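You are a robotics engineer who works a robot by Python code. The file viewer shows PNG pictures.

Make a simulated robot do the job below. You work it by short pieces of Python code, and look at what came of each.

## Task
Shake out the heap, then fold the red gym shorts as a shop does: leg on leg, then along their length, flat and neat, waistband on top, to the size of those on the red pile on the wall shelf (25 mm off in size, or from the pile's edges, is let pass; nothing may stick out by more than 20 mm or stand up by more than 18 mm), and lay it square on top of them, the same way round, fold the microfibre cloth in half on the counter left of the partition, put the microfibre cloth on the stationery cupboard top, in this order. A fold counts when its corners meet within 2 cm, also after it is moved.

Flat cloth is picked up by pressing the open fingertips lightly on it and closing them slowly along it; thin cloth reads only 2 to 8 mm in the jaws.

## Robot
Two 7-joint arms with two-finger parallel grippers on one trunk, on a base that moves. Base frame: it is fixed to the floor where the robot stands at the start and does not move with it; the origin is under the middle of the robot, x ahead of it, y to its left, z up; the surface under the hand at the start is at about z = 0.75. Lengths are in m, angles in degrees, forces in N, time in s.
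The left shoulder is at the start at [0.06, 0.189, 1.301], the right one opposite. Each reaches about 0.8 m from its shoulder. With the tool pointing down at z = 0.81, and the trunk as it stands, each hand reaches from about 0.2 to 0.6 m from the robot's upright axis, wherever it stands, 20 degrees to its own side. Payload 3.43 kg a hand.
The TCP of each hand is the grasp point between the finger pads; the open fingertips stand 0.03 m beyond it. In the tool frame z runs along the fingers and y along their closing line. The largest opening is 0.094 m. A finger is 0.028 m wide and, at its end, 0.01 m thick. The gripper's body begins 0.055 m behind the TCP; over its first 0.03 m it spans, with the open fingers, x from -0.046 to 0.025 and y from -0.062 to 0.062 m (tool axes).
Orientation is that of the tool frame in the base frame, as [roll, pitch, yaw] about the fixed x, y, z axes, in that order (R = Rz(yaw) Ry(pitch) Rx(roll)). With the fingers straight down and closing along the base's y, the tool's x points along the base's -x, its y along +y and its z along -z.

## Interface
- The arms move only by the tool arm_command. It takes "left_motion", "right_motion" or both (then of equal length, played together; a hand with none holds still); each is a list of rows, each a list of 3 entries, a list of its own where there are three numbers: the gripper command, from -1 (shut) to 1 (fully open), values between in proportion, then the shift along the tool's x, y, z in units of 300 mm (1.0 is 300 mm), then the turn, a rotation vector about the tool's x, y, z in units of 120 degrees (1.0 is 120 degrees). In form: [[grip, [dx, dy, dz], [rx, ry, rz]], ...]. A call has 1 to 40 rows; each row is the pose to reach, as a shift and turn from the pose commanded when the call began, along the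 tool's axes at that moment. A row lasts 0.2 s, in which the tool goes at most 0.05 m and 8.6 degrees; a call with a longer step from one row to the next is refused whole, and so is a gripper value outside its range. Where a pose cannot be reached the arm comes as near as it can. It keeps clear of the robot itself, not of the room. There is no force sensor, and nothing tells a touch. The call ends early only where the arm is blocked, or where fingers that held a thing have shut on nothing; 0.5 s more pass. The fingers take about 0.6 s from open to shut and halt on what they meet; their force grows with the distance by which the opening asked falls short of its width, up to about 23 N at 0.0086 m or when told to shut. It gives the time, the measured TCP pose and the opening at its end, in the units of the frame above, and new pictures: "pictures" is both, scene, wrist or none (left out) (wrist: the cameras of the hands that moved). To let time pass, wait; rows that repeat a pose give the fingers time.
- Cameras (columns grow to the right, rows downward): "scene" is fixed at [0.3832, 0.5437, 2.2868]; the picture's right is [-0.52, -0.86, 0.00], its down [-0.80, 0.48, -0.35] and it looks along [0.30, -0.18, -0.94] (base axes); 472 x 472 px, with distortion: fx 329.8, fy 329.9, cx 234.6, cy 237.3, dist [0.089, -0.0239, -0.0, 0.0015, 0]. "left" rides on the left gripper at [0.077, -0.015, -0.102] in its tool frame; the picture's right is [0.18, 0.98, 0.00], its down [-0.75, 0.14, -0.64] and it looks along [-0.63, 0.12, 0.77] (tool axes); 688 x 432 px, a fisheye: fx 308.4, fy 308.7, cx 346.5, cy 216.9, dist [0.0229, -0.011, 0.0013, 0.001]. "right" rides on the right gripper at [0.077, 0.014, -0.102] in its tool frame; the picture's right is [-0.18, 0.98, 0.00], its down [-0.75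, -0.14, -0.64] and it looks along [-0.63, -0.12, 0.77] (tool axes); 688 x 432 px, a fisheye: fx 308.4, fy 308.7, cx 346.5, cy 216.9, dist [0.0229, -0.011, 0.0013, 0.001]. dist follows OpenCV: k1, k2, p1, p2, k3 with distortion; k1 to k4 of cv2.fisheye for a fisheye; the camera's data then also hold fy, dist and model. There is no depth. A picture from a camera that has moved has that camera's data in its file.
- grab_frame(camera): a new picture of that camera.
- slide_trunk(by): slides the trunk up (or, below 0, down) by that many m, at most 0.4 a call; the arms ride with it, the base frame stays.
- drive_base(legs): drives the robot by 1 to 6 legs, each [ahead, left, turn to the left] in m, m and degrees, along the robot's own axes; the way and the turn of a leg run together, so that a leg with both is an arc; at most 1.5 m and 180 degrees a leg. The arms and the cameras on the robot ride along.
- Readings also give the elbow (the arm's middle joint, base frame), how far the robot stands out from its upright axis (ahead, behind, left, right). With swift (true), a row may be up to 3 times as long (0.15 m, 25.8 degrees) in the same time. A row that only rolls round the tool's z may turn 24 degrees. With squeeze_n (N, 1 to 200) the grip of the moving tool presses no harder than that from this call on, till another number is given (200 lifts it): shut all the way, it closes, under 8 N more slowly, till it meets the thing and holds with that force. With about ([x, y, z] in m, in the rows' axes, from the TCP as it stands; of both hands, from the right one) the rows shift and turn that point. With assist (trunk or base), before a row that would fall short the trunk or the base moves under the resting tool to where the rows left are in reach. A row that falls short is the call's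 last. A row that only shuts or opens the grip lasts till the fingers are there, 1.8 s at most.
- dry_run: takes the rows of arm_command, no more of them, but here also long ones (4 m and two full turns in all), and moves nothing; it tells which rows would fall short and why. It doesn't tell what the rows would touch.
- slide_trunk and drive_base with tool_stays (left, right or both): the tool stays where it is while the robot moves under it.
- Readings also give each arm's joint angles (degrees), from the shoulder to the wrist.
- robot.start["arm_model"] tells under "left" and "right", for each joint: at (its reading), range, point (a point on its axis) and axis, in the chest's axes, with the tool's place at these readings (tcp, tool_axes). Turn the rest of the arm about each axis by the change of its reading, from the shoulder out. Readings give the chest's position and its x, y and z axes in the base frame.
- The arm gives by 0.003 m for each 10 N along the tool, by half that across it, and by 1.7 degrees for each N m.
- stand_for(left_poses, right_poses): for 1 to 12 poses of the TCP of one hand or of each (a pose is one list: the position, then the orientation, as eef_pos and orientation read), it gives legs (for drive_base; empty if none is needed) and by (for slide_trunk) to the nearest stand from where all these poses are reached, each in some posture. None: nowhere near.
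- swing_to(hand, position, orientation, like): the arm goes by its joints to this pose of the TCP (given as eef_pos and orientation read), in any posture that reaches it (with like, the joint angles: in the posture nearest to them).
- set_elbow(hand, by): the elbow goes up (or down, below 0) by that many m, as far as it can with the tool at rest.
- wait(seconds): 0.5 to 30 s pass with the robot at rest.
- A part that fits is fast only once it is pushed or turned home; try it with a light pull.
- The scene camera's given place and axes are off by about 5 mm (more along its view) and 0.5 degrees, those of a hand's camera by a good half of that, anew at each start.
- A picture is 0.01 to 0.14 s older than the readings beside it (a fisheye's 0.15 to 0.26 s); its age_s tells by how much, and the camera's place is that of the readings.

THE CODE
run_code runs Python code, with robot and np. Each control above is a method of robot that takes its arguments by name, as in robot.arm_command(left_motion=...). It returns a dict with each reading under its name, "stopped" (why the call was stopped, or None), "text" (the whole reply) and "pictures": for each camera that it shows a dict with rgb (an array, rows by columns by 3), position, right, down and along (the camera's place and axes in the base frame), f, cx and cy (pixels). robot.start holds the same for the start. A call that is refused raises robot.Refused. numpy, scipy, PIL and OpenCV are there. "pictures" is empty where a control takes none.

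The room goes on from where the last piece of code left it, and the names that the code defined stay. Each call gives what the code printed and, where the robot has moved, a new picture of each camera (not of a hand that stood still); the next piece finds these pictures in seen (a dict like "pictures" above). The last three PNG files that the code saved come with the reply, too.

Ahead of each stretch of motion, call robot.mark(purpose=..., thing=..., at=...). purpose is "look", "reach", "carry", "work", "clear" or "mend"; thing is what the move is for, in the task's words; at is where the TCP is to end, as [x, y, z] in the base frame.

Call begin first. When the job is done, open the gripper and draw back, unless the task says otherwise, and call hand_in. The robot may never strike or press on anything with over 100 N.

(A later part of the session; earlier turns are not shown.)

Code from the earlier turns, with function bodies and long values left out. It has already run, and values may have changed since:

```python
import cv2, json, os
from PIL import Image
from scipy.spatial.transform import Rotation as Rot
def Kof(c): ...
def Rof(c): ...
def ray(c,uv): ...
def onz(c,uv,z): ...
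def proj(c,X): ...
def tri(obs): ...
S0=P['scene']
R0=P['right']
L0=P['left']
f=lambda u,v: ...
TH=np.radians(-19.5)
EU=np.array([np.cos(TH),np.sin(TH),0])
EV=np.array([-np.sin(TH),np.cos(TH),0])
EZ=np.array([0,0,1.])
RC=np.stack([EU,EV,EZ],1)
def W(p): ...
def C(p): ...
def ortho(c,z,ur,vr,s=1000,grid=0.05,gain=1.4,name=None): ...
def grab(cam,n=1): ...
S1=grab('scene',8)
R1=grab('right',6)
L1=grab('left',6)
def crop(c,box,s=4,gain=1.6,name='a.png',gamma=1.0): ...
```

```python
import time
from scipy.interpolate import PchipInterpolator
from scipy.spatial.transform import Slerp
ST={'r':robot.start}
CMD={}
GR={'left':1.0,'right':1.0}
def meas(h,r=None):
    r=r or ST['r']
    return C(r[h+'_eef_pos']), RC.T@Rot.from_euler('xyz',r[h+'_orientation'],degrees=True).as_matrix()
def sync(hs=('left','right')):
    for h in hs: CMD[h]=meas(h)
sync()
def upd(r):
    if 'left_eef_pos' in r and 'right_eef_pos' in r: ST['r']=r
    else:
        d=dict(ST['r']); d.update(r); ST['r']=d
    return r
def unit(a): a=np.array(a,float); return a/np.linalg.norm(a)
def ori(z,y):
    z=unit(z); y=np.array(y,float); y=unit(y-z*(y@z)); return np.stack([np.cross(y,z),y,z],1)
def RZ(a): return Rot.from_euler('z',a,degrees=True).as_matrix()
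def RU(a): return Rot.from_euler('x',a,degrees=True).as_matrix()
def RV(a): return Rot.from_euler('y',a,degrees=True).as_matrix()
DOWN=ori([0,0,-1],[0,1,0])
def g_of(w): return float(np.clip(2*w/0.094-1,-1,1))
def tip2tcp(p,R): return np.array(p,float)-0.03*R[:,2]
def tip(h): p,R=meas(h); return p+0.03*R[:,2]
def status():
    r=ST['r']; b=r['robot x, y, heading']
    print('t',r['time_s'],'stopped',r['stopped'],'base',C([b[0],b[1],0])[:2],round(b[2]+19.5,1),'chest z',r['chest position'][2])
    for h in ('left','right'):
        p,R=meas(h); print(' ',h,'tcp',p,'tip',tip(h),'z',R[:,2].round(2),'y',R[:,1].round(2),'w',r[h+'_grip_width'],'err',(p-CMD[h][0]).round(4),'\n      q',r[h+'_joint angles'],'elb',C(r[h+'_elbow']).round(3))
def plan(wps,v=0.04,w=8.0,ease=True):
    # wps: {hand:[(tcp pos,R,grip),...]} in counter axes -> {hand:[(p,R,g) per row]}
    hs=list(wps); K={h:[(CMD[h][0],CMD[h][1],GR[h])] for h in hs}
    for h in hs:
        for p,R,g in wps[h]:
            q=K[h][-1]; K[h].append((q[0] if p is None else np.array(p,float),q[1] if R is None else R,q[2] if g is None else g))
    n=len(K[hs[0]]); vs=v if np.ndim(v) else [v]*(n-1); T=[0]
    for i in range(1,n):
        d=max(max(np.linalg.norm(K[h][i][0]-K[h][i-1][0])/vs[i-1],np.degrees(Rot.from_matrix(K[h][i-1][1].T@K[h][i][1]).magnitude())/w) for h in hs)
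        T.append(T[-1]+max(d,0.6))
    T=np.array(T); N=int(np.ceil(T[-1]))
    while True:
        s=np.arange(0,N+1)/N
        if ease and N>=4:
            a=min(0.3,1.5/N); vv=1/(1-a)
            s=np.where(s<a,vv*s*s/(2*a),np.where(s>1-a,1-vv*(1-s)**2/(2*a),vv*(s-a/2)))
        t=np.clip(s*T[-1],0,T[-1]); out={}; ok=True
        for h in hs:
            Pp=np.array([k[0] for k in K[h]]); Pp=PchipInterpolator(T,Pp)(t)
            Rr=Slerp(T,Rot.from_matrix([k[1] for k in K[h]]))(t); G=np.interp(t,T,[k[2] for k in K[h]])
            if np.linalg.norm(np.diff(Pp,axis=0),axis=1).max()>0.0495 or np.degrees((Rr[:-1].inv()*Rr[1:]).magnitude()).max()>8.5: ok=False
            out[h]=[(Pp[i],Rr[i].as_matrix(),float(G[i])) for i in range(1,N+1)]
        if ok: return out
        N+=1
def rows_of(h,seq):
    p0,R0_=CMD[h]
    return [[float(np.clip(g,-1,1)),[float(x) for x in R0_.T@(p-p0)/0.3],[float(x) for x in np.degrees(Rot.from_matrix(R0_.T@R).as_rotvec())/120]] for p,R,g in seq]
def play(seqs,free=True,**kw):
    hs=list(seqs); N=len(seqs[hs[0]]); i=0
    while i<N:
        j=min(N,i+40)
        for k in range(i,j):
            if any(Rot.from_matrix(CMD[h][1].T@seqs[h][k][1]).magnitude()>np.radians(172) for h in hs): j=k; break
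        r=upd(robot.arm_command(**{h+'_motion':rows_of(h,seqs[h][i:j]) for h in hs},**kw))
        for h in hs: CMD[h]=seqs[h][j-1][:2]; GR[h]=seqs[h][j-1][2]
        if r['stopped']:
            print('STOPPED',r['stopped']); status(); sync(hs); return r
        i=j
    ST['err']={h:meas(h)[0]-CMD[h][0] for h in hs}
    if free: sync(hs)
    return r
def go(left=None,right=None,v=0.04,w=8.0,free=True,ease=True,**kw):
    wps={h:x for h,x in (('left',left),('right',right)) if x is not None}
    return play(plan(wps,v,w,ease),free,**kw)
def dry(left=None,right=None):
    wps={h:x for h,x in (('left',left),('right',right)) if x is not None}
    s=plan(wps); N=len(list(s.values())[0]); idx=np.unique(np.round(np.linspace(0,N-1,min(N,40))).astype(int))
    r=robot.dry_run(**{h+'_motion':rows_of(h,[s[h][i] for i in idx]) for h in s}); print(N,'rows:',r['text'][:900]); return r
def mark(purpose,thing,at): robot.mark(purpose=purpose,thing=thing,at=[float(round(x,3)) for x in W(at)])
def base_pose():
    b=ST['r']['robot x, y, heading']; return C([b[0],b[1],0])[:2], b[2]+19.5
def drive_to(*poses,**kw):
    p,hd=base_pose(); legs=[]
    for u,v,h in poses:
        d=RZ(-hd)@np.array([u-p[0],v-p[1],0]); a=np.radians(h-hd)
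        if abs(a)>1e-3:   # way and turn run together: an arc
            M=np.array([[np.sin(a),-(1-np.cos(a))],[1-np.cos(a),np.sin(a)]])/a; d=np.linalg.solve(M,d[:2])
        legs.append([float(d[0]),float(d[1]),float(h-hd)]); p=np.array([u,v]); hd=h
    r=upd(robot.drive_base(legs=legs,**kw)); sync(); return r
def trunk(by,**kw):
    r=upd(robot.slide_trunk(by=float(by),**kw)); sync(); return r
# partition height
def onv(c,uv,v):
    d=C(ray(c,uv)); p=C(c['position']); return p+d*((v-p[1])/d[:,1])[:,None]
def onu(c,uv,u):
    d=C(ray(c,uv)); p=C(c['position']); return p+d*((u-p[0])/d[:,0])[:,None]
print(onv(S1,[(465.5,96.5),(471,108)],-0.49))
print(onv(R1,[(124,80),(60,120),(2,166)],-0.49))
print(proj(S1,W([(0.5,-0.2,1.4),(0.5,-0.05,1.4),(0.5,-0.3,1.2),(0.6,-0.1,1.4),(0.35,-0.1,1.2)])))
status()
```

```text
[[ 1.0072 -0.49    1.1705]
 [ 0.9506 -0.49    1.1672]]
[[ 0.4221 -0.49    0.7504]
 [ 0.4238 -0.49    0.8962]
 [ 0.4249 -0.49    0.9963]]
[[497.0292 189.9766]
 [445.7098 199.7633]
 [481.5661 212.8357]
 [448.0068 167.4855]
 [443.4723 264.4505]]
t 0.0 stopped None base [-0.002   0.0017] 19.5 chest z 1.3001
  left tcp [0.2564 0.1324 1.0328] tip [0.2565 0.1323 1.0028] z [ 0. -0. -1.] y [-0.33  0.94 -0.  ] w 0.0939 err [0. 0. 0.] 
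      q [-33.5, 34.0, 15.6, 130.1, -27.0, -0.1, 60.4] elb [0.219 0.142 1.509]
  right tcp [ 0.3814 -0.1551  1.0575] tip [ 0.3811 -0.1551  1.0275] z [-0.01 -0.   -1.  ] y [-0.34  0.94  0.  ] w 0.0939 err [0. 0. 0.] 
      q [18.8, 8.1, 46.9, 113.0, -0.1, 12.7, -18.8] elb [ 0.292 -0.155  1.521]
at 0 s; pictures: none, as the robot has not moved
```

```python
mark('reach','red gym shorts',(0.40,-0.37,1.057))
r=drive_to((0.09,-0.09,0))
print(r['text']); status()
```

```text
time_s: 2.1
left_eef_pos: [0.3371, -0.1768, 1.0326]
left_orientation: [-179.9, 0.1, 160.6]
left_grip_width: 0.0939
left_joint angles: [-33.5, 34.4, 14.8, 130.5, -26.9, -0.1, 60.4]
left_elbow: [0.3139, -0.1459, 1.5089]
right_eef_pos: [0.2535, -0.4792, 1.0574]
right_orientation: [179.7, -0.7, 160.6]
right_grip_width: 0.0939
right_joint angles: [18.8, 8.1, 46.9, 113.0, 0.1, 12.7, -18.9]
right_elbow: [0.1829, -0.4232, 1.5211]
trunk travel left (down, up): [-0.873, 0.117]
robot x, y, heading: [0.0518, -0.1193, -19.4]
stands out: [0.36, 0.26, 0.28, 0.34]
chest position: [0.0558, -0.1201, 1.3003]
chest axes: [[0.9428, -0.3333, -0.0011], [0.3333, 0.9428, 0.0008], [0.0008, -0.0012, 1.0]]
t 2.1 stopped None base [ 0.0887 -0.0952] 0.1 chest z 1.3003
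  left tcp [ 0.3768 -0.0541  1.0326] tip [ 0.3768 -0.0542  1.0026] z [ 0. -0. -1.] y [-0.  1. -0.] w 0.0939 err [0. 0. 0.] 
      q [-33.5, 34.4, 14.8, 130.5, -26.9, -0.1, 60.4] elb [ 0.345 -0.033  1.509]
  right tcp [ 0.3989 -0.3671  1.0574] tip [ 0.3986 -0.3669  1.0274] z [-0.01  0.01 -1.  ] y [-0.    1.    0.01] w 0.0939 err [0. 0. 0.] 
      q [18.8, 8.1, 46.9, 113.0, 0.1, 12.7, -18.9] elb [ 0.314 -0.338  1.521]
at 2 s; pictures: scene, right, left
```

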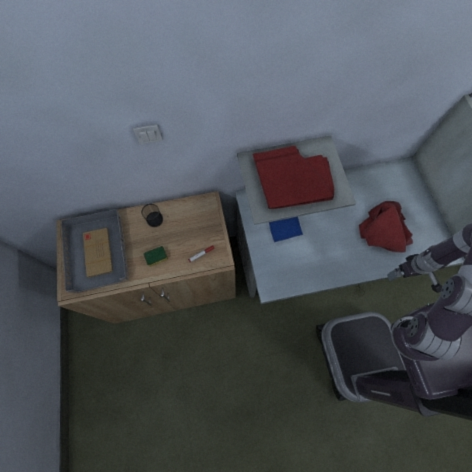

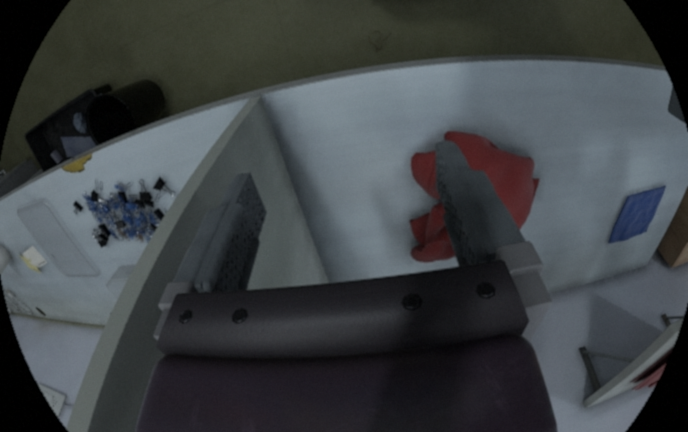

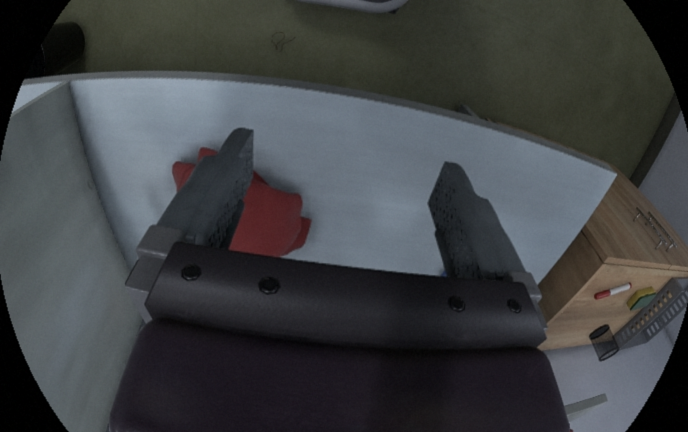

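```python
R2=grab('right',5); L2=grab('left',5)
crop(R2,(540,160,688,432),5,1.8,'a.png'); crop(R2,(390,110,560,280),6,1.8,'b.png'); crop(L2,(150,120,330,280),6,1.8,'c.png')
```

```text
at 2 s; pictures: a.png, b.png, c.png
```

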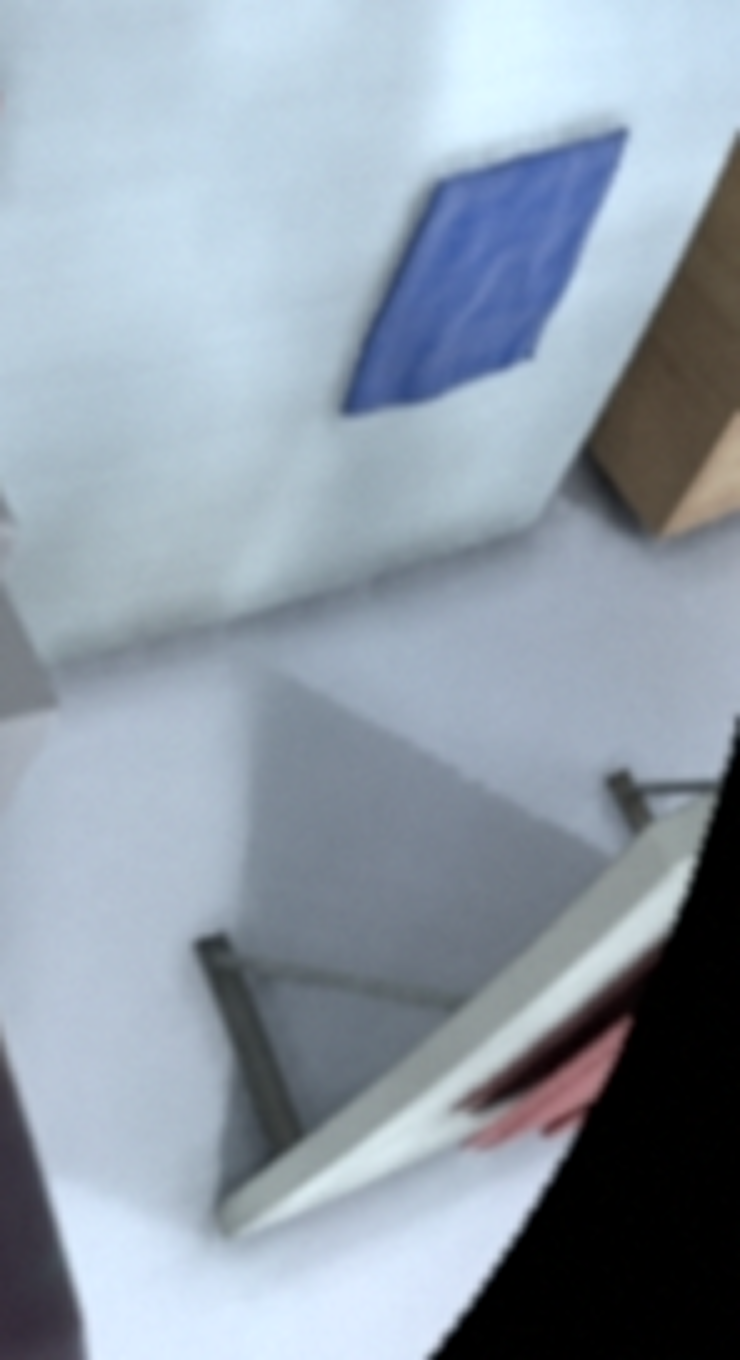

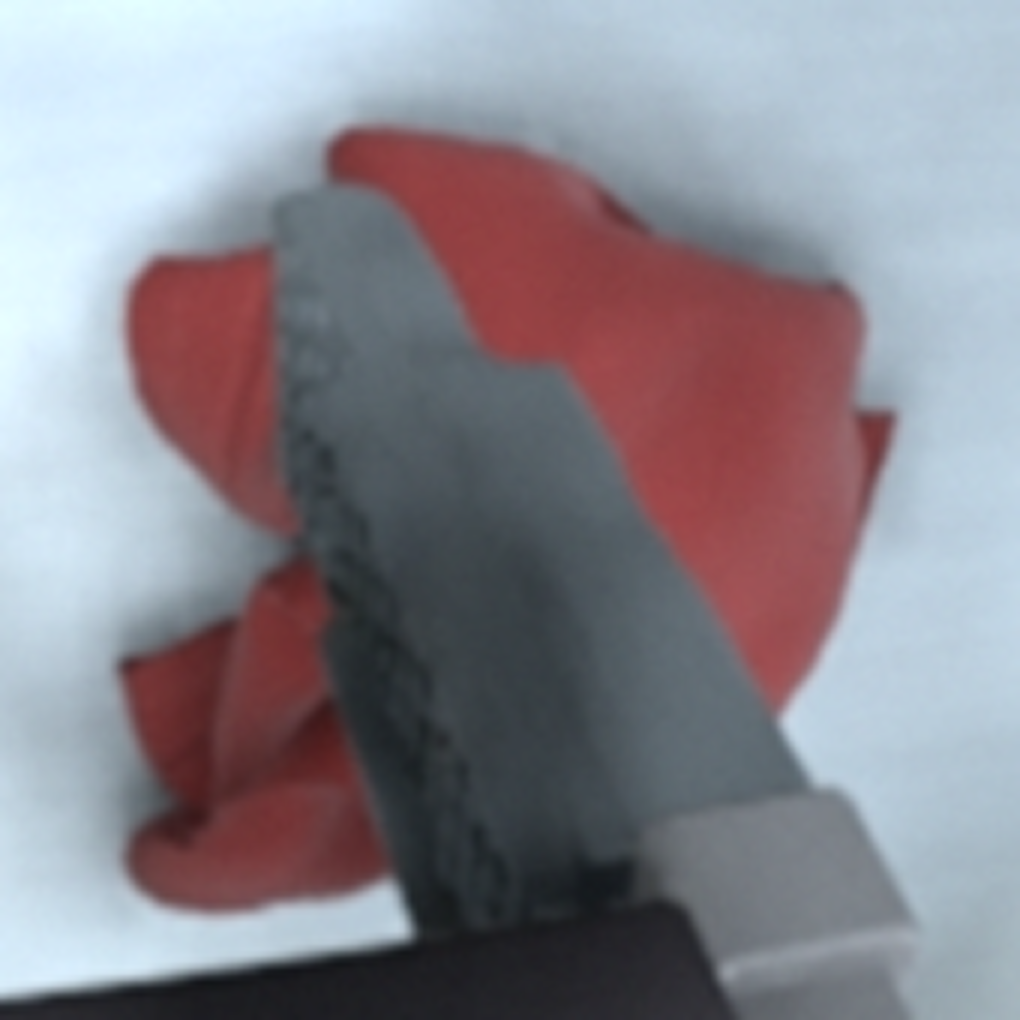

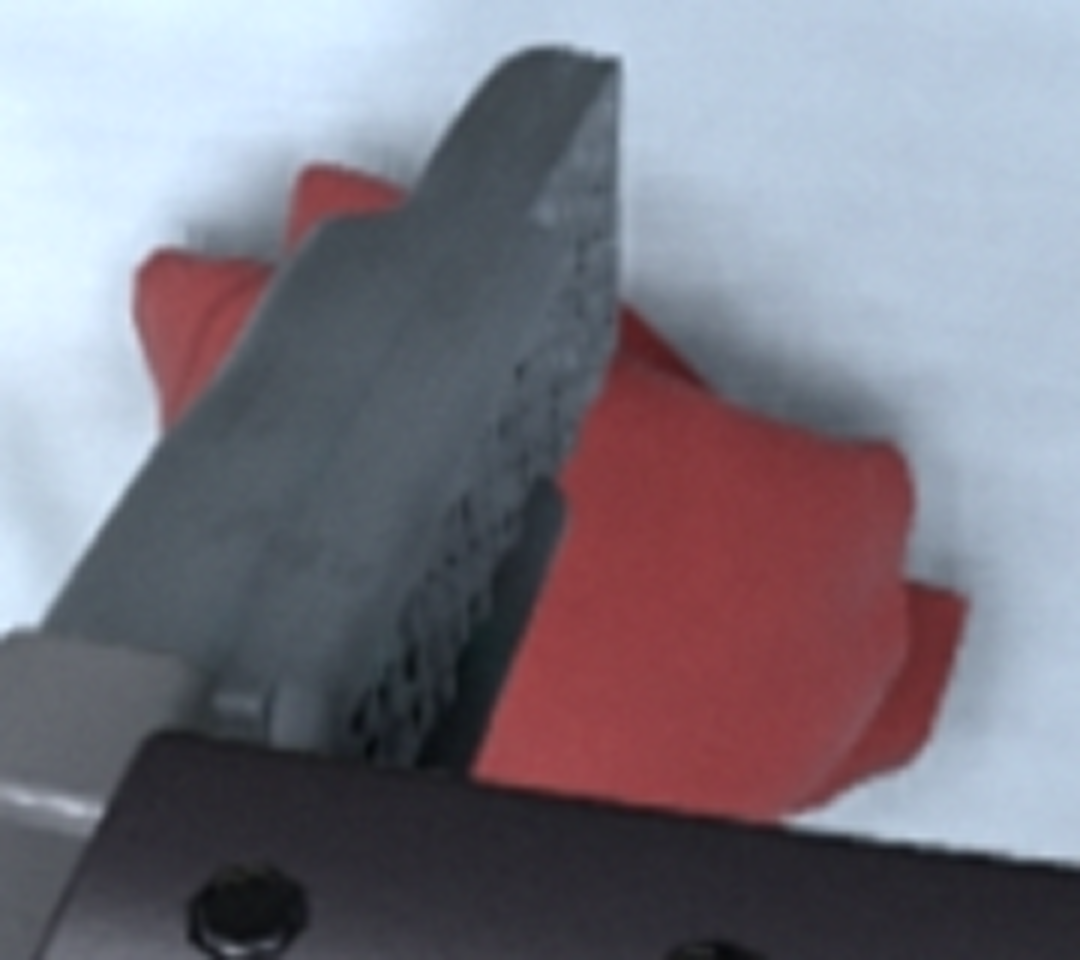

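```python
def cp(box,s,x,y): return (box[0]+(x+.5)/s-.5, box[1]+(y+.5)/s-.5)
def T(*obs):
    X,e=tri(obs); return C(X),e
r1=lambda x,y:(R1,cp((220,130),6,x,y)); l1=lambda x,y:(L1,cp((20,110),6,x,y))
r2=lambda x,y:(R2,cp((390,110),6,x,y)); l2=lambda x,y:(L2,cp((150,120),6,x,y)); r2a=lambda x,y:(R2,cp((540,160),5,x,y))
print('A',T(r1(932,515),l1(775,598),r2(897,412),l2(970,597)))
print('top',T(r1(325,105),l1(328,103),r2(335,135),l2(310,168)))
print('lowR',T(r1(135,190),l1(222,138),r2(140,268),l2(148,255)))
print('left fold',T(r1(885,380),l1(725,458),r2(858,292),l2(903,452)))
print('B',C(onz(R2,[cp((390,110),6,118,665)],.753)))
print('blue',C(onz(R2,[cp((540,160),5,*p) for p in [(628,128),(438,182),(341,416),(535,358)]],.753)))
print('blue FL',T(r2a(628,128),(S1,f(272,710))),'FR',T(r2a(438,182),(S1,f(414,672))))
print('shelf BR',T(r2a(232,1238),(S1,f(556,183))))
print('bracket',onu(R2,[cp((540,160),5,*p) for p in [(210,938),(290,1150),(620,772)]],0.995))
print('brace',onv(R2,[cp((540,160),5,*p) for p in [(222,962),(465,1005)]],0.10))
print('counter FL',T((L2,(616,174)),(S1,f(206,1018)),(R1,(637.5,173))))
print('partition foot',T((L2,(71,82)),(R2,(263,96)),(R1,(128,78))))
```

```text
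A (array([ 0.6237, -0.0664,  0.7575]), [0.0036, 0.0027, 0.0009, 0.0018])
top (array([ 0.5186, -0.2414,  0.7581]), [0.0027, 0.0027, 0.0021, 0.0018])
lowR (array([ 0.5505, -0.2915,  0.7556]), [0.0031, 0.0037, 0.003, 0.0024])
left fold (array([ 0.5797, -0.0886,  0.7573]), [0.0031, 0.0013, 0.0006, 0.0013])
B [[ 0.6775 -0.3064  0.753 ]]
blue [[0.6946 0.3546 0.753 ]
 [0.7057 0.2059 0.753 ]
 [0.8507 0.2081 0.753 ]
 [0.8464 0.3657 0.753 ]]
blue FL (array([0.6855, 0.3394, 0.7615]), [0.0011, 0.0011]) FR (array([0.6958, 0.193 , 0.7623]), [0.0009, 0.0009])
shelf BR (array([1.0049, 0.0448, 1.0776]), [0.0006, 0.0006])
bracket [[0.995  0.0857 0.9349]
 [0.995  0.0838 1.0497]
 [0.995  0.3985 0.9378]]
brace [[1.0154 0.1    0.9425]
 [0.86   0.1    1.0471]]
counter FL (array([0.4144, 0.4702, 0.7534]), [0.0022, 0.008, 0.0063])
partition foot (array([ 0.4211, -0.4851,  0.7506]), [0.0036, 0.0018, 0.0034])
at 2 s; pictures: none, as the robot has not moved
```

```python
ZT=0.752
RA=RZ(-90)@DOWN
mark('reach','red gym shorts',(0.635,-0.07,0.86))
r=go(left=[((0.635,-0.068,0.86),RA,g_of(0.06))],v=0.045,w=8.4)
status()
L3=grab('left',4); crop(L3,(120,0,560,300),3,1.7,'a.png')
```

```text
t 6.1 stopped None base [ 0.0886 -0.0951] 0.1 chest z 1.3013
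  left tcp [ 0.6345 -0.0676  0.8617] tip [ 0.6345 -0.0675  0.8317] z [-0.  0. -1.] y [ 1.  0. -0.] w 0.0612 err [0. 0. 0.] 
      q [-18.7, 99.1, -17.2, 61.4, -0.2, 36.6, -71.1] elb [ 0.453 -0.007  1.264]
  right tcp [ 0.399  -0.3671  1.0573] tip [ 0.3986 -0.3669  1.0273] z [-0.01  0.01 -1.  ] y [-0.    1.    0.01] w 0.0939 err [ 0.0001  0.     -0.0001] 
      q [18.8, 7.5, 47.8, 112.5, 0.1, 12.7, -19.0] elb [ 0.314 -0.338  1.521]
at 6 s; pictures: scene, left, a.png
```

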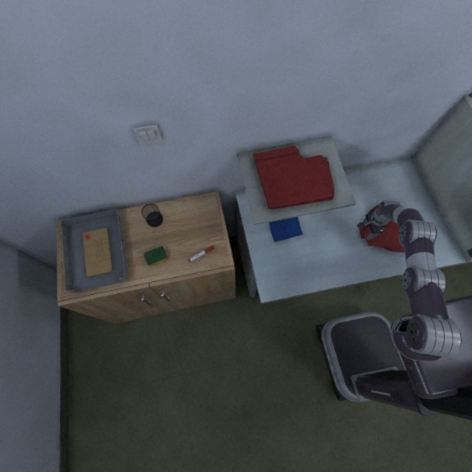

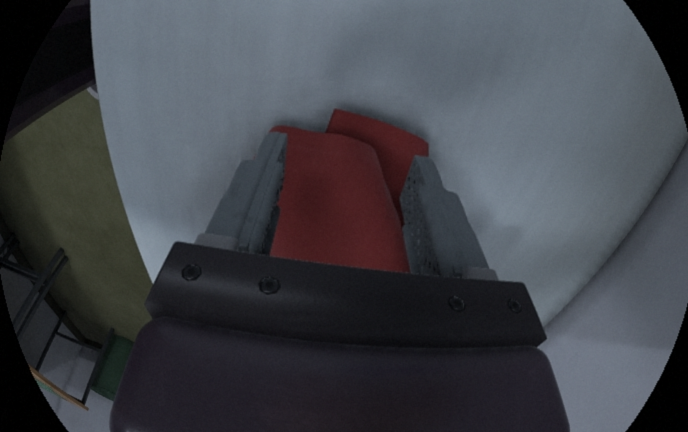

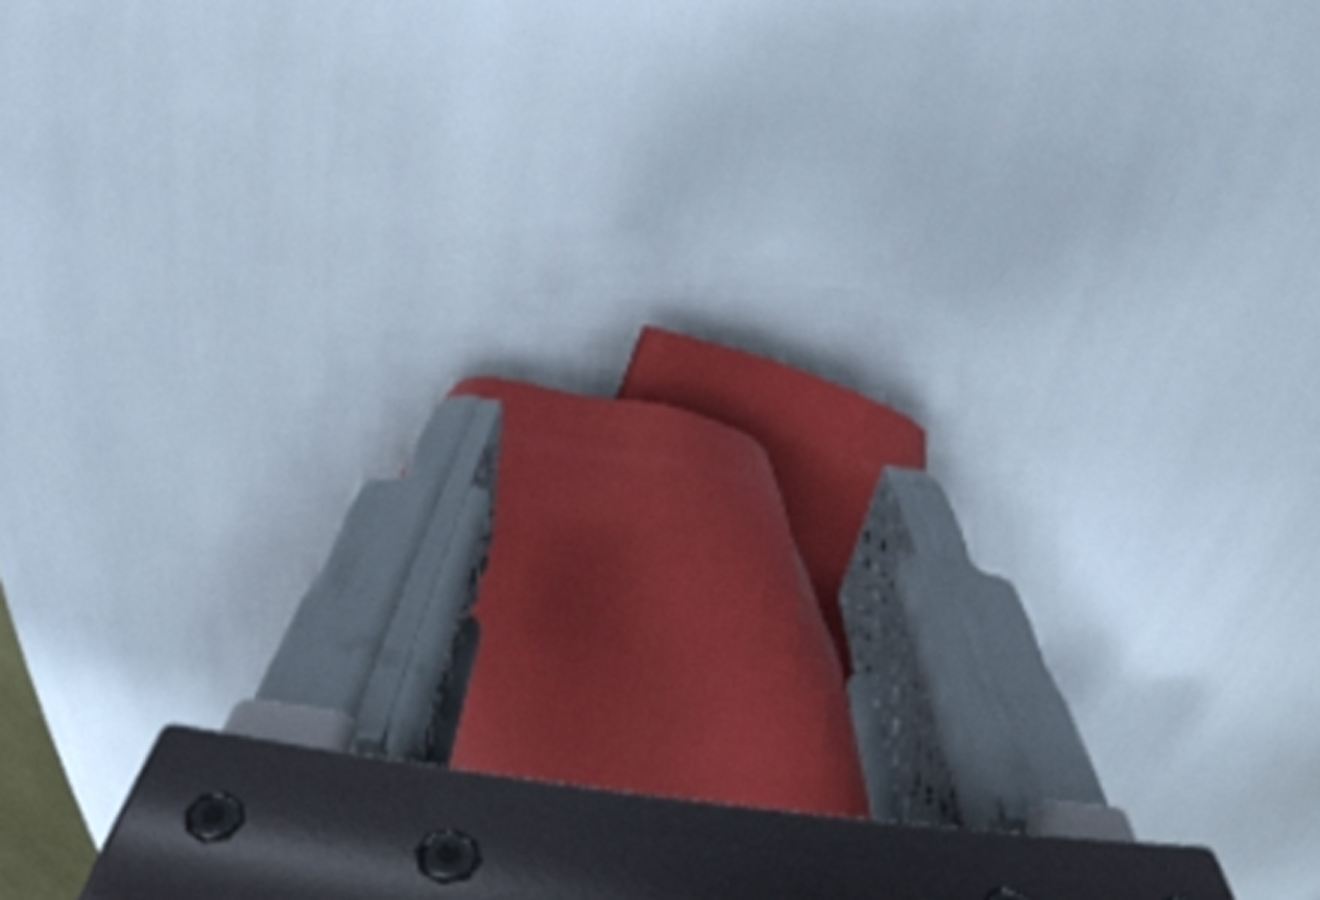

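```python
l3=lambda x,y:(L3,cp((120,0),3,x,y))
print('A',T(r1(932,515),l1(775,598),r2(897,412),l2(970,597),l3(645,327)))
print('A2',T(r1(878,655),l1(742,725),l2(925,750),l3(925,430)))
for z in (0.755,0.765): print(C(onz(L3,[l3(*p)[1] for p in [(645,327),(620,395),(925,430),(470,380),(760,440),(840,660)]],z)))
_=ortho(L3,.757,(0.54,0.74),(-0.16,0.0),s=4000,grid=0.02,gain=1.8,name='a.png')
for c in (L3,):
    p,R=meas('left'); w=ST['r']['left_grip_width']
    pts=[p+R@np.array([x,s*w/2,0.03]) for s in (-1,1) for x in (-.014,0,.014)]
    print((proj(c,W(pts))-[120,0])*3)
```

```text
A (array([ 0.6247, -0.0661,  0.7565]), [0.0038, 0.0027, 0.0011, 0.0016, 0.0007])
A2 (array([ 0.6915, -0.0736,  0.7541]), [0.0107, 0.0037, 0.0014, 0.0084])
[[ 0.6252 -0.0662  0.755 ]
 [ 0.6222 -0.0847  0.755 ]
 [ 0.6991 -0.0787  0.755 ]
 [ 0.5852 -0.0865  0.755 ]
 [ 0.6585 -0.0904  0.755 ]
 [ 0.6991 -0.1562  0.755 ]]
[[ 0.625  -0.0626  0.765 ]
 [ 0.6221 -0.0802  0.765 ]
 [ 0.6953 -0.0745  0.765 ]
 [ 0.5868 -0.0819  0.765 ]
 [ 0.6567 -0.0856  0.765 ]
 [ 0.6953 -0.1483  0.765 ]]
[[493.8019 544.0643]
 [499.7434 473.687 ]
 [507.069  396.542 ]
 [837.4321 596.0676]
 [860.3374 531.2615]
 [884.8181 460.4554]]
at 6 s; pictures: a.png
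```

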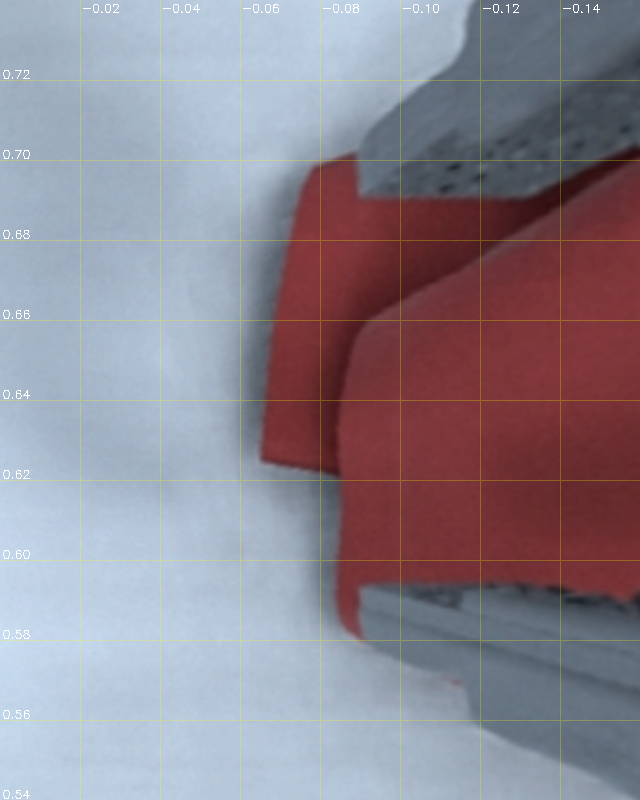

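```python
mark('reach','red gym shorts',(0.646,-0.074,0.781))
r=go(left=[((0.646,-0.068,0.80),RA,g_of(0.06)),((0.646,-0.074,0.781),RA,None)],v=[0.025,0.01],free=False)
status()
L4=grab('left',3); crop(L4,(120,0,560,300),3,1.7,'a.png')
```

```text
STOPPED stopped in row 4 (right hand): the arm was blocked; the commanded pose is now the measured one
t 7.3 stopped stopped in row 4 (right hand): the arm was blocked; the commanded pose is now the measured one base [ 0.0886 -0.0951] 0.1 chest z 1.3013
  left tcp [ 0.644  -0.0687  0.8163] tip [ 0.644  -0.0686  0.7863] z [-0.  0. -1.] y [ 1.  0. -0.] w 0.0612 err [-0.002   0.0053  0.0353] 
      q [-18.5, 113.4, -17.1, 37.9, -0.2, 45.8, -71.3] elb [0.436 0.    1.187]
  right tcp [ 0.3988 -0.367   1.0574] tip [ 0.3984 -0.3669  1.0274] z [-0.01  0.01 -1.  ] y [-0.    1.    0.01] w 0.0939 err [-0.0001  0.0001  0.    ] 
      q [18.9, 7.5, 47.8, 112.6, 0.1, 12.7, -19.1] elb [ 0.313 -0.338  1.521]
t 7.3 stopped stopped in row 4 (right hand): the arm was blocked; the commanded pose is now the measured one base [ 0.0886 -0.0951] 0.1 chest z 1.3013
  left tcp [ 0.644  -0.0687  0.8163] tip [ 0.644  -0.0686  0.7863] z [-0.  0. -1.] y [ 1.  0. -0.] w 0.0612 err [0. 0. 0.] 
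      q [-18.5, 113.4, -17.1, 37.9, -0.2, 45.8, -71.3] elb [0.436 0.    1.187]
  right tcp [ 0.3988 -0.367   1.0574] tip [ 0.3984 -0.3669  1.0274] z [-0.01  0.01 -1.  ] y [-0.    1.    0.01] w 0.0939 err [-0.0001  0.0001  0.    ] 
      q [18.9, 7.5, 47.8, 112.6, 0.1, 12.7, -19.1] elb [ 0.313 -0.338  1.521]
at 7 s; pictures: scene, left, a.png
```

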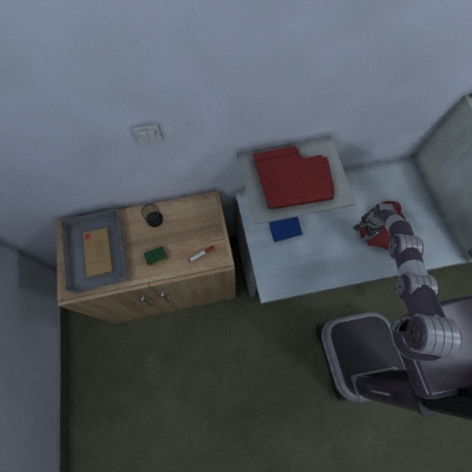

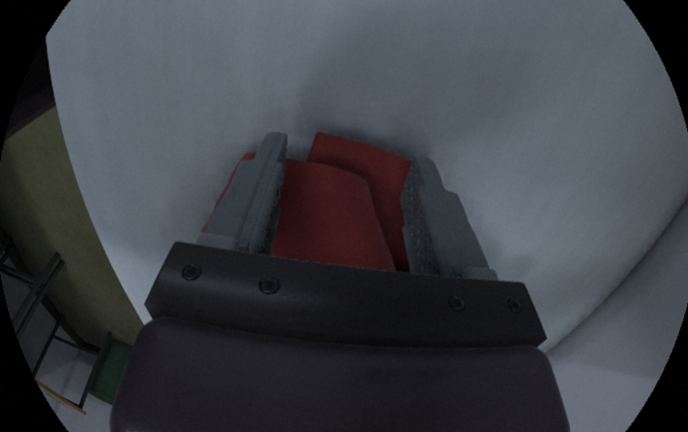

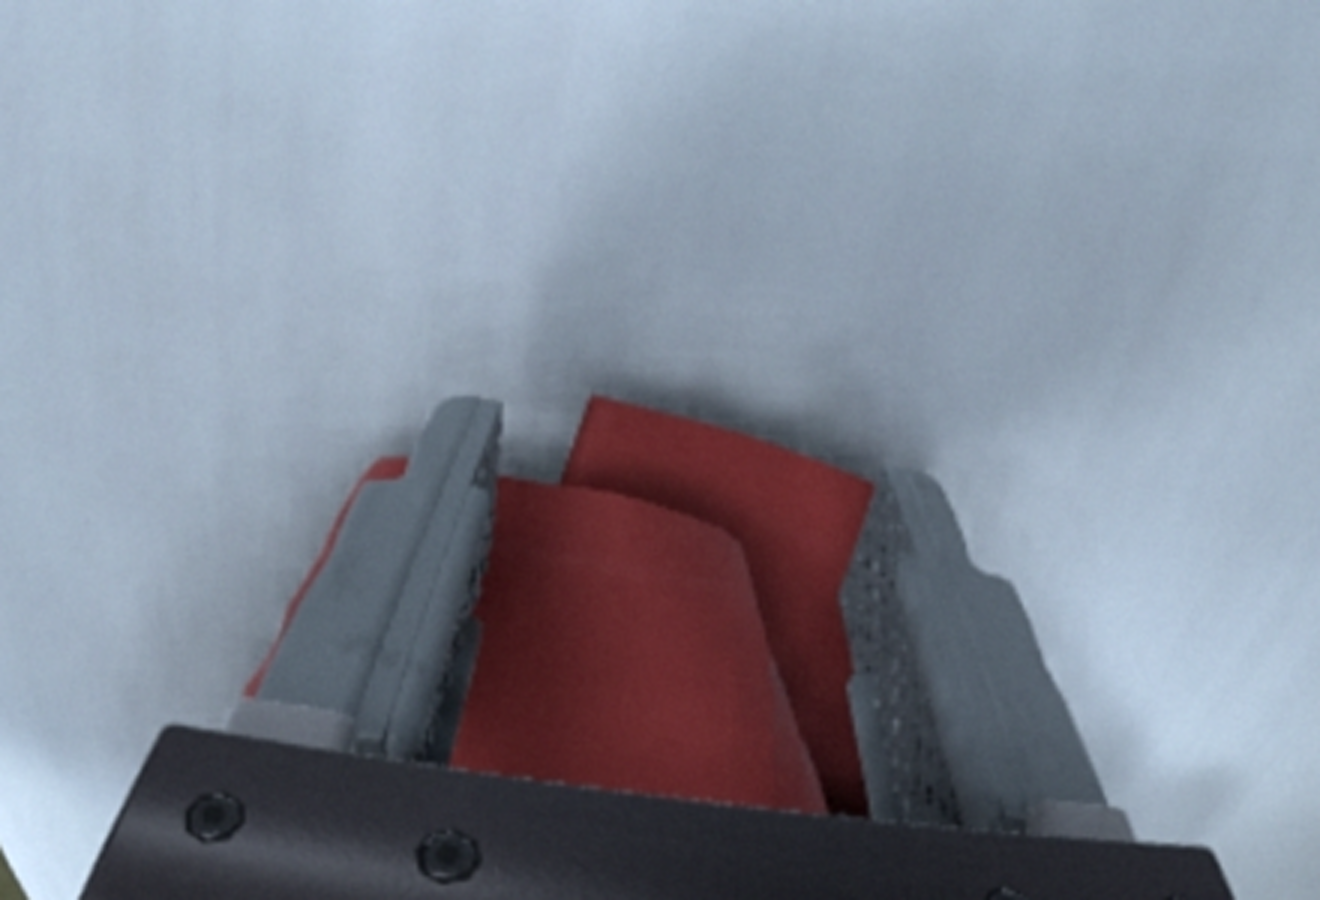

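```python
print(ST['r']['text'])
d=dry(left=[((0.646,-0.074,0.781),RA,None)])
print(d.keys())
```

```text
time_s: 7.3
left_eef_pos: [0.5841, -0.2797, 0.8163]
left_orientation: [-180.0, -0.2, 70.6]
left_grip_width: 0.0612
left_joint angles: [-18.5, 113.4, -17.1, 37.9, -0.2, 45.8, -71.3]
left_elbow: [0.4111, -0.1451, 1.1869]
left hand out of reach, approached as far as the arm can: row 3 (row 3: the arm would meet the robot's body; short by 0.022 m and 0.0 degrees)
right_eef_pos: [0.2534, -0.4791, 1.0574]
right_orientation: [179.7, -0.7, 160.6]
right_grip_width: 0.0939
right_joint angles: [18.9, 7.5, 47.8, 112.6, 0.1, 12.7, -19.1]
right_elbow: [0.1821, -0.423, 1.521]
left joints allow a turn about the tool's z of: [100.0, -240.0]
trunk travel left (down, up): [-0.874, 0.116]
robot x, y, heading: [0.0518, -0.1192, -19.4]
stands out: [0.6, 0.26, 0.27, 0.34]
chest position: [0.0566, -0.1207, 1.3013]
chest axes: [[0.9428, -0.3333, -0.0019], [0.3333, 0.9428, 0.0008], [0.0015, -0.0014, 1.0]]
stopped in row 4 (right hand): the arm was blocked; the commanded pose is now the measured one
1 rows: left hand would fall short: row 1 (row 1: the arm would meet the robot's body; short by 0.036 m and 0.0 degrees; the last pose is in reach with the trunk moved by -0.15 m; with assist the robot looks for a place from which the rows are in reach)
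dict_keys(['stopped', 'text', 'left hand would fall short', 'pictures'])
at 7 s; pictures: scene
```

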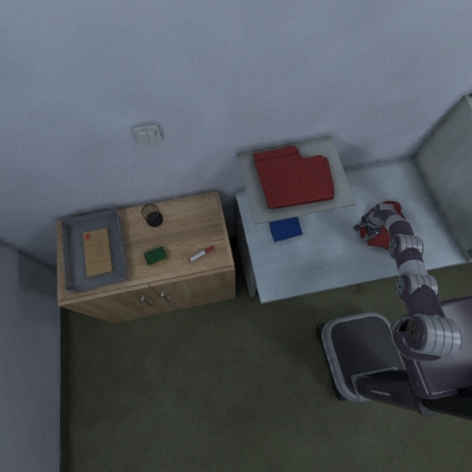

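```python
def chk(seqs):
    N=len(list(seqs.values())[0]); idx=np.unique(np.round(np.linspace(0,N-1,min(N,40))).astype(int))
    r=robot.dry_run(**{h+'_motion':rows_of(h,[seqs[h][i] for i in idx]) for h in seqs})
    bad=[k for k in r if 'fall short' in k]
    if bad: print('DRY',N,'rows:',r['text'][:900])
    return not bad
def go(left=None,right=None,v=0.04,w=8.0,free=True,ease=True,check=True,**kw):
    wps={h:x for h,x in (('left',left),('right',right)) if x is not None}
    s=plan(wps,v,w,ease)
    if check and not chk(s): raise RuntimeError('would fall short; nothing moved')
    r=play(s,free,**kw)
    if r['stopped']: print(r['text']); raise RuntimeError('stopped')
    for k in r:
        if 'out of reach' in k: print(k,r[k])
    return r
r=trunk(-0.13,tool_stays='left'); status()
r=go(left=[((0.646,-0.069,0.797),RA,g_of(0.06)),((0.646,-0.074,0.781),RA,None)],v=[0.02,0.008],free=False)
status()
L4=grab('left',3); crop(L4,(120,0,560,300),3,1.7,'a.png')
```

```text
t 8.0 stopped the arm was blocked (arm near the robot's body); the commanded pose is now the measured one base [ 0.0886 -0.0951] 0.1 chest z 1.3013
  left tcp [ 0.6435 -0.0689  0.8165] tip [ 0.6435 -0.0688  0.7865] z [-0.  0. -1.] y [ 1.  0. -0.] w 0.0612 err [0. 0. 0.] 
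      q [-18.5, 113.1, -17.1, 38.5, -0.2, 45.4, -71.3] elb [0.436 0.001 1.188]
  right tcp [ 0.3988 -0.367   1.0574] tip [ 0.3984 -0.3669  1.0274] z [-0.01  0.01 -1.  ] y [-0.    1.    0.01] w 0.0939 err [0. 0. 0.] 
      q [18.9, 7.5, 47.8, 112.6, 0.1, 12.7, -19.1] elb [ 0.313 -0.338  1.521]
DRY 4 rows: left hand would fall short: row 1, 2, 3, 4 (row 1: the arm would meet the robot's body; short by 0.011 m and 0.0 degrees; the last pose is in reach with the trunk moved by -0.15 m; with assist the robot looks for a place from which the rows are in reach)
Traceback (most recent call last):
  File "code14", line 18, in <module>
    r=go(left=[((0.646,-0.069,0.797),RA,g_of(0.06)),((0.646,-0.074,0.781),RA,None)],v=[0.02,0.008],free=False)
  File "code14", line 11, in go
    if check and not chk(s): raise RuntimeError('would fall short; nothing moved')
                             ^^^^^^^^^^^^^^^^^^^^^^^^^^^^^^^^^^^^^^^^^^^^^^^^^^^^^
RuntimeError: would fall short; nothing moved
at 8 s; pictures: scene
```

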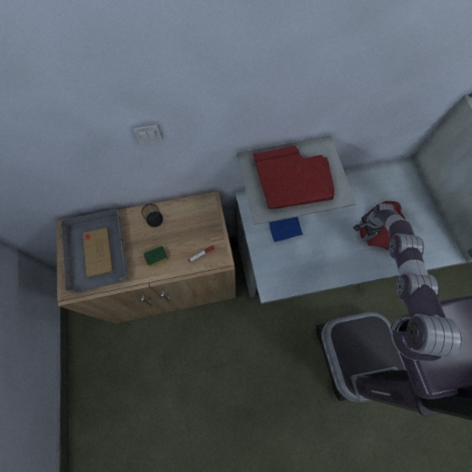

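```python
mark('mend','red gym shorts',(0.6435,-0.069,0.8165))
r=upd(robot.set_elbow(hand='left',by=0.04)); sync(); print(r['text']); status()
```

```text
time_s: 8.4
left_eef_pos: [0.5843, -0.2796, 0.8163]
left_orientation: [-180.0, -0.2, 70.6]
left_grip_width: 0.0612
left_joint angles: [-18.5, 113.4, -17.1, 37.8, -0.2, 45.8, -71.4]
left_elbow: [0.411, -0.1451, 1.1871]
left hand out of reach, approached as far as the arm can: row 1
right_eef_pos: [0.2534, -0.479, 1.0574]
right_orientation: [179.7, -0.7, 160.6]
right_grip_width: 0.0939
right_joint angles: [18.9, 7.5, 47.8, 112.6, 0.1, 12.7, -19.1]
right_elbow: [0.1821, -0.423, 1.521]
trunk travel left (down, up): [-0.874, 0.116]
robot x, y, heading: [0.0518, -0.1192, -19.4]
stands out: [0.6, 0.26, 0.27, 0.34]
chest position: [0.0566, -0.1206, 1.3013]
chest axes: [[0.9428, -0.3333, -0.0019], [0.3333, 0.9428, 0.0008], [0.0015, -0.0014, 1.0]]
t 8.4 stopped None base [ 0.0886 -0.0951] 0.1 chest z 1.3013
  left tcp [ 0.6441 -0.0685  0.8163] tip [ 0.6441 -0.0684  0.7863] z [-0.  0. -1.] y [ 1.  0. -0.] w 0.0612 err [0. 0. 0.] 
      q [-18.5, 113.4, -17.1, 37.8, -0.2, 45.8, -71.4] elb [0.436 0.    1.187]
  right tcp [ 0.3988 -0.3669  1.0574] tip [ 0.3984 -0.3668  1.0274] z [-0.01  0.01 -1.  ] y [-0.    1.    0.01] w 0.0939 err [0. 0. 0.] 
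      q [18.9, 7.5, 47.8, 112.6, 0.1, 12.7, -19.1] elb [ 0.313 -0.338  1.521]
at 8 s; pictures: scene
```

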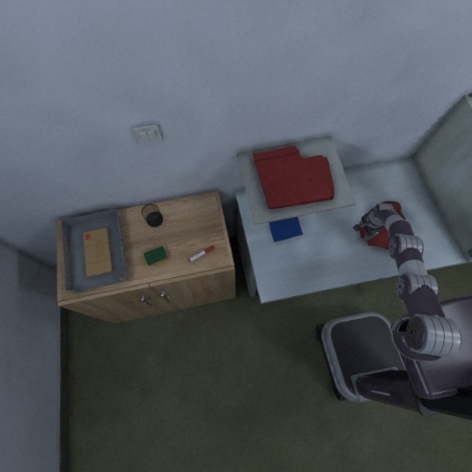

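```python
mark('mend','red gym shorts',(0.64,-0.068,0.85))
r=go(left=[((0.640,-0.068,0.852),RA,None)],v=0.03)
r=trunk(-0.13,tool_stays='left'); status()
assert not r['stopped']
mark('reach','red gym shorts',(0.646,-0.074,0.781))
r=go(left=[((0.646,-0.069,0.797),RA,g_of(0.06)),((0.646,-0.074,0.781),RA,None)],v=[0.03,0.008],free=False)
status()
L4=grab('left',3); crop(L4,(120,0,560,300),3,1.7,'a.png')
```

```text
t 11.7 stopped None base [ 0.0886 -0.0951] 0.1 chest z 1.1711
  left tcp [ 0.6396 -0.0679  0.8534] tip [ 0.6396 -0.0678  0.8234] z [-0.  0. -1.] y [ 1.  0. -0.] w 0.0612 err [0. 0. 0.] 
      q [-18.5, 79.5, -17.6, 78.1, -0.2, 39.9, -71.3] elb [ 0.447 -0.004  1.245]
  right tcp [ 0.3986 -0.367   0.9278] tip [ 0.3982 -0.3668  0.8978] z [-0.01  0.01 -1.  ] y [-0.    1.    0.01] w 0.0939 err [0. 0. 0.] 
      q [18.9, 7.4, 47.8, 112.6, 0.1, 12.8, -19.1] elb [ 0.313 -0.338  1.391]
t 13.0 stopped None base [ 0.0886 -0.0951] 0.1 chest z 1.1714
  left tcp [ 0.6474 -0.0745  0.784 ] tip [ 0.6476 -0.0746  0.754 ] z [ 0.01 -0.01 -1.  ] y [1.   0.   0.01] w 0.0597 err [ 0.0014 -0.0005  0.003 ] 
      q [-18.8, 91.4, -15.9, 64.4, 0.3, 39.7, -71.3] elb [ 0.455 -0.008  1.174]
  right tcp [ 0.3981 -0.367   0.9277] tip [ 0.3978 -0.3668  0.8977] z [-0.01  0.01 -1.  ] y [-0.    1.    0.01] w 0.0939 err [-0.0004  0.0001 -0.0001] 
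      q [18.9, 7.6, 47.8, 112.4, 0.1, 12.8, -19.0] elb [ 0.314 -0.338  1.391]
at 13 s; pictures: scene, right, left, a.png
```

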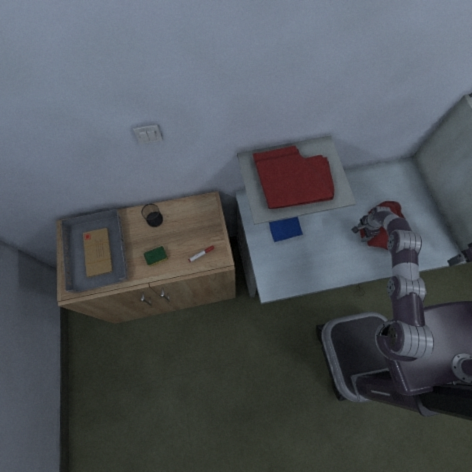

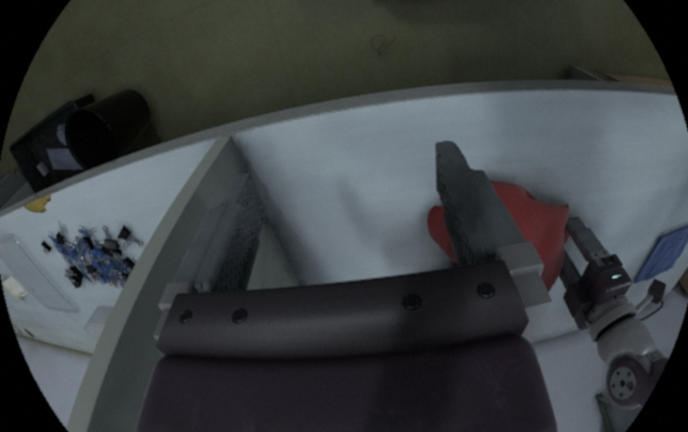

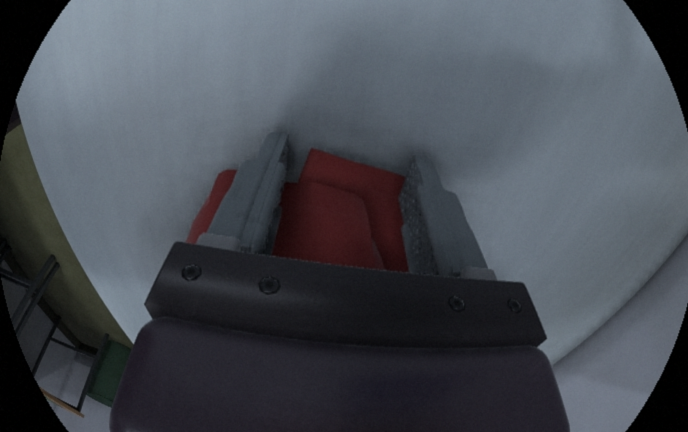

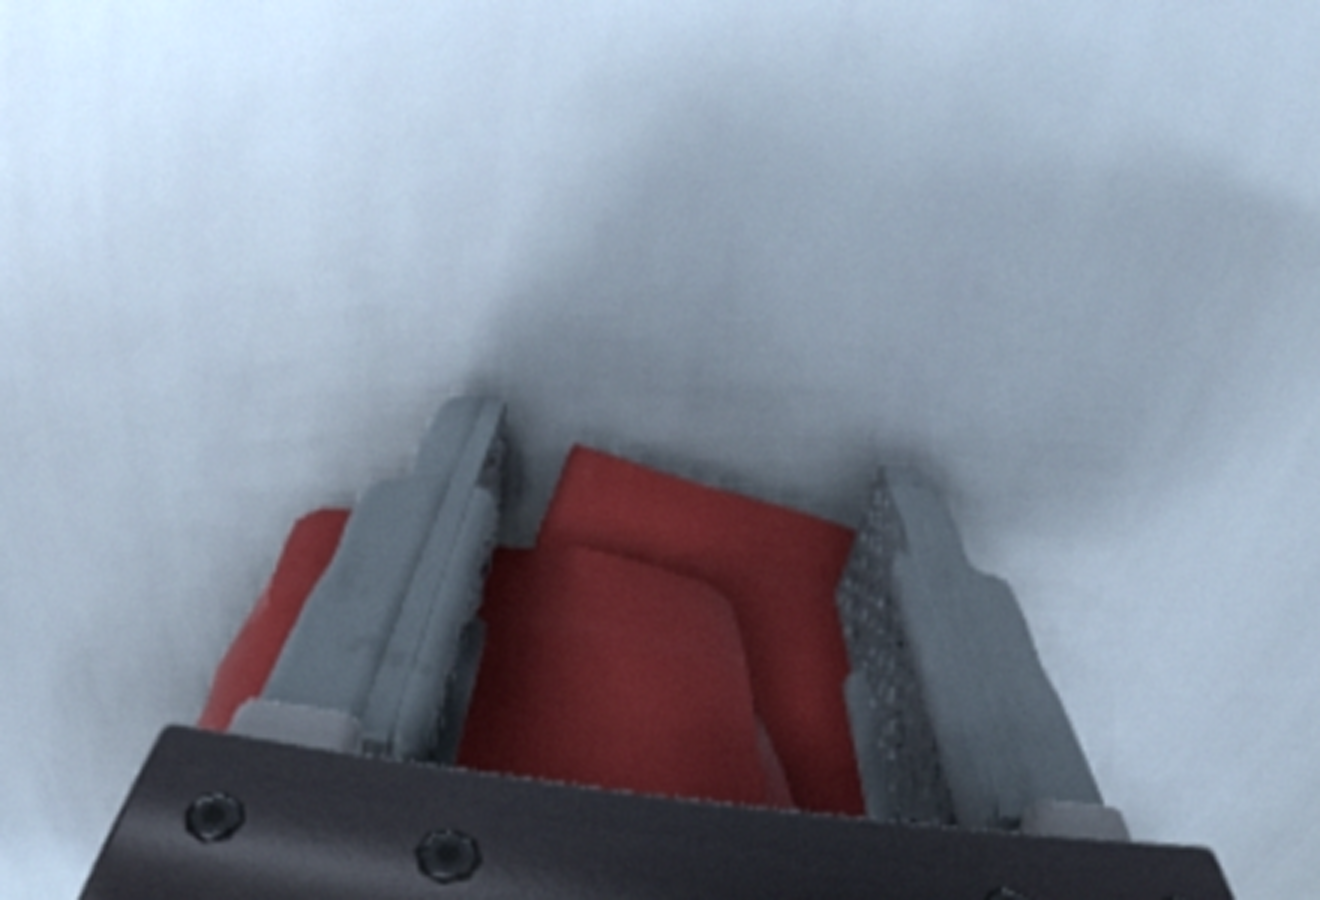

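```python
def close(hs,n=7,dz=0.0,**kw):
    seq={}
    for h in hs:
        p,R=CMD[h]; seq[h]=[(p+np.array([0,0,dz*(i+1)/n]),R,GR[h]+(-1-GR[h])*(i+1)/n) for i in range(n)]
        seq[h].append(seq[h][-1])
    return play(seq,free=False,**kw)
mark('work','red gym shorts',(0.646,-0.074,0.782))
r=close(['left'],n=7,dz=0.001); status()
L4=grab('left',3); crop(L4,(120,0,560,300),3,1.7,'a.png')
```

```text
t 15.9 stopped None base [ 0.0886 -0.0951] 0.1 chest z 1.1713
  left tcp [ 0.6474 -0.0749  0.7843] tip [ 0.6475 -0.0751  0.7543] z [ 0.   -0.01 -1.  ] y [ 1. -0.  0.] w 0.0103 err [ 0.0014 -0.0009  0.0023] 
      q [-18.8, 91.3, -15.8, 64.2, 0.7, 40.0, -71.9] elb [ 0.455 -0.008  1.174]
  right tcp [ 0.3983 -0.3669  0.9277] tip [ 0.3979 -0.3667  0.8977] z [-0.01  0.01 -1.  ] y [-0.    1.    0.01] w 0.0939 err [-0.0003  0.0001 -0.0001] 
      q [18.9, 7.6, 47.8, 112.5, 0.1, 12.8, -19.0] elb [ 0.314 -0.338  1.391]
at 16 s; pictures: scene, left, a.png
```

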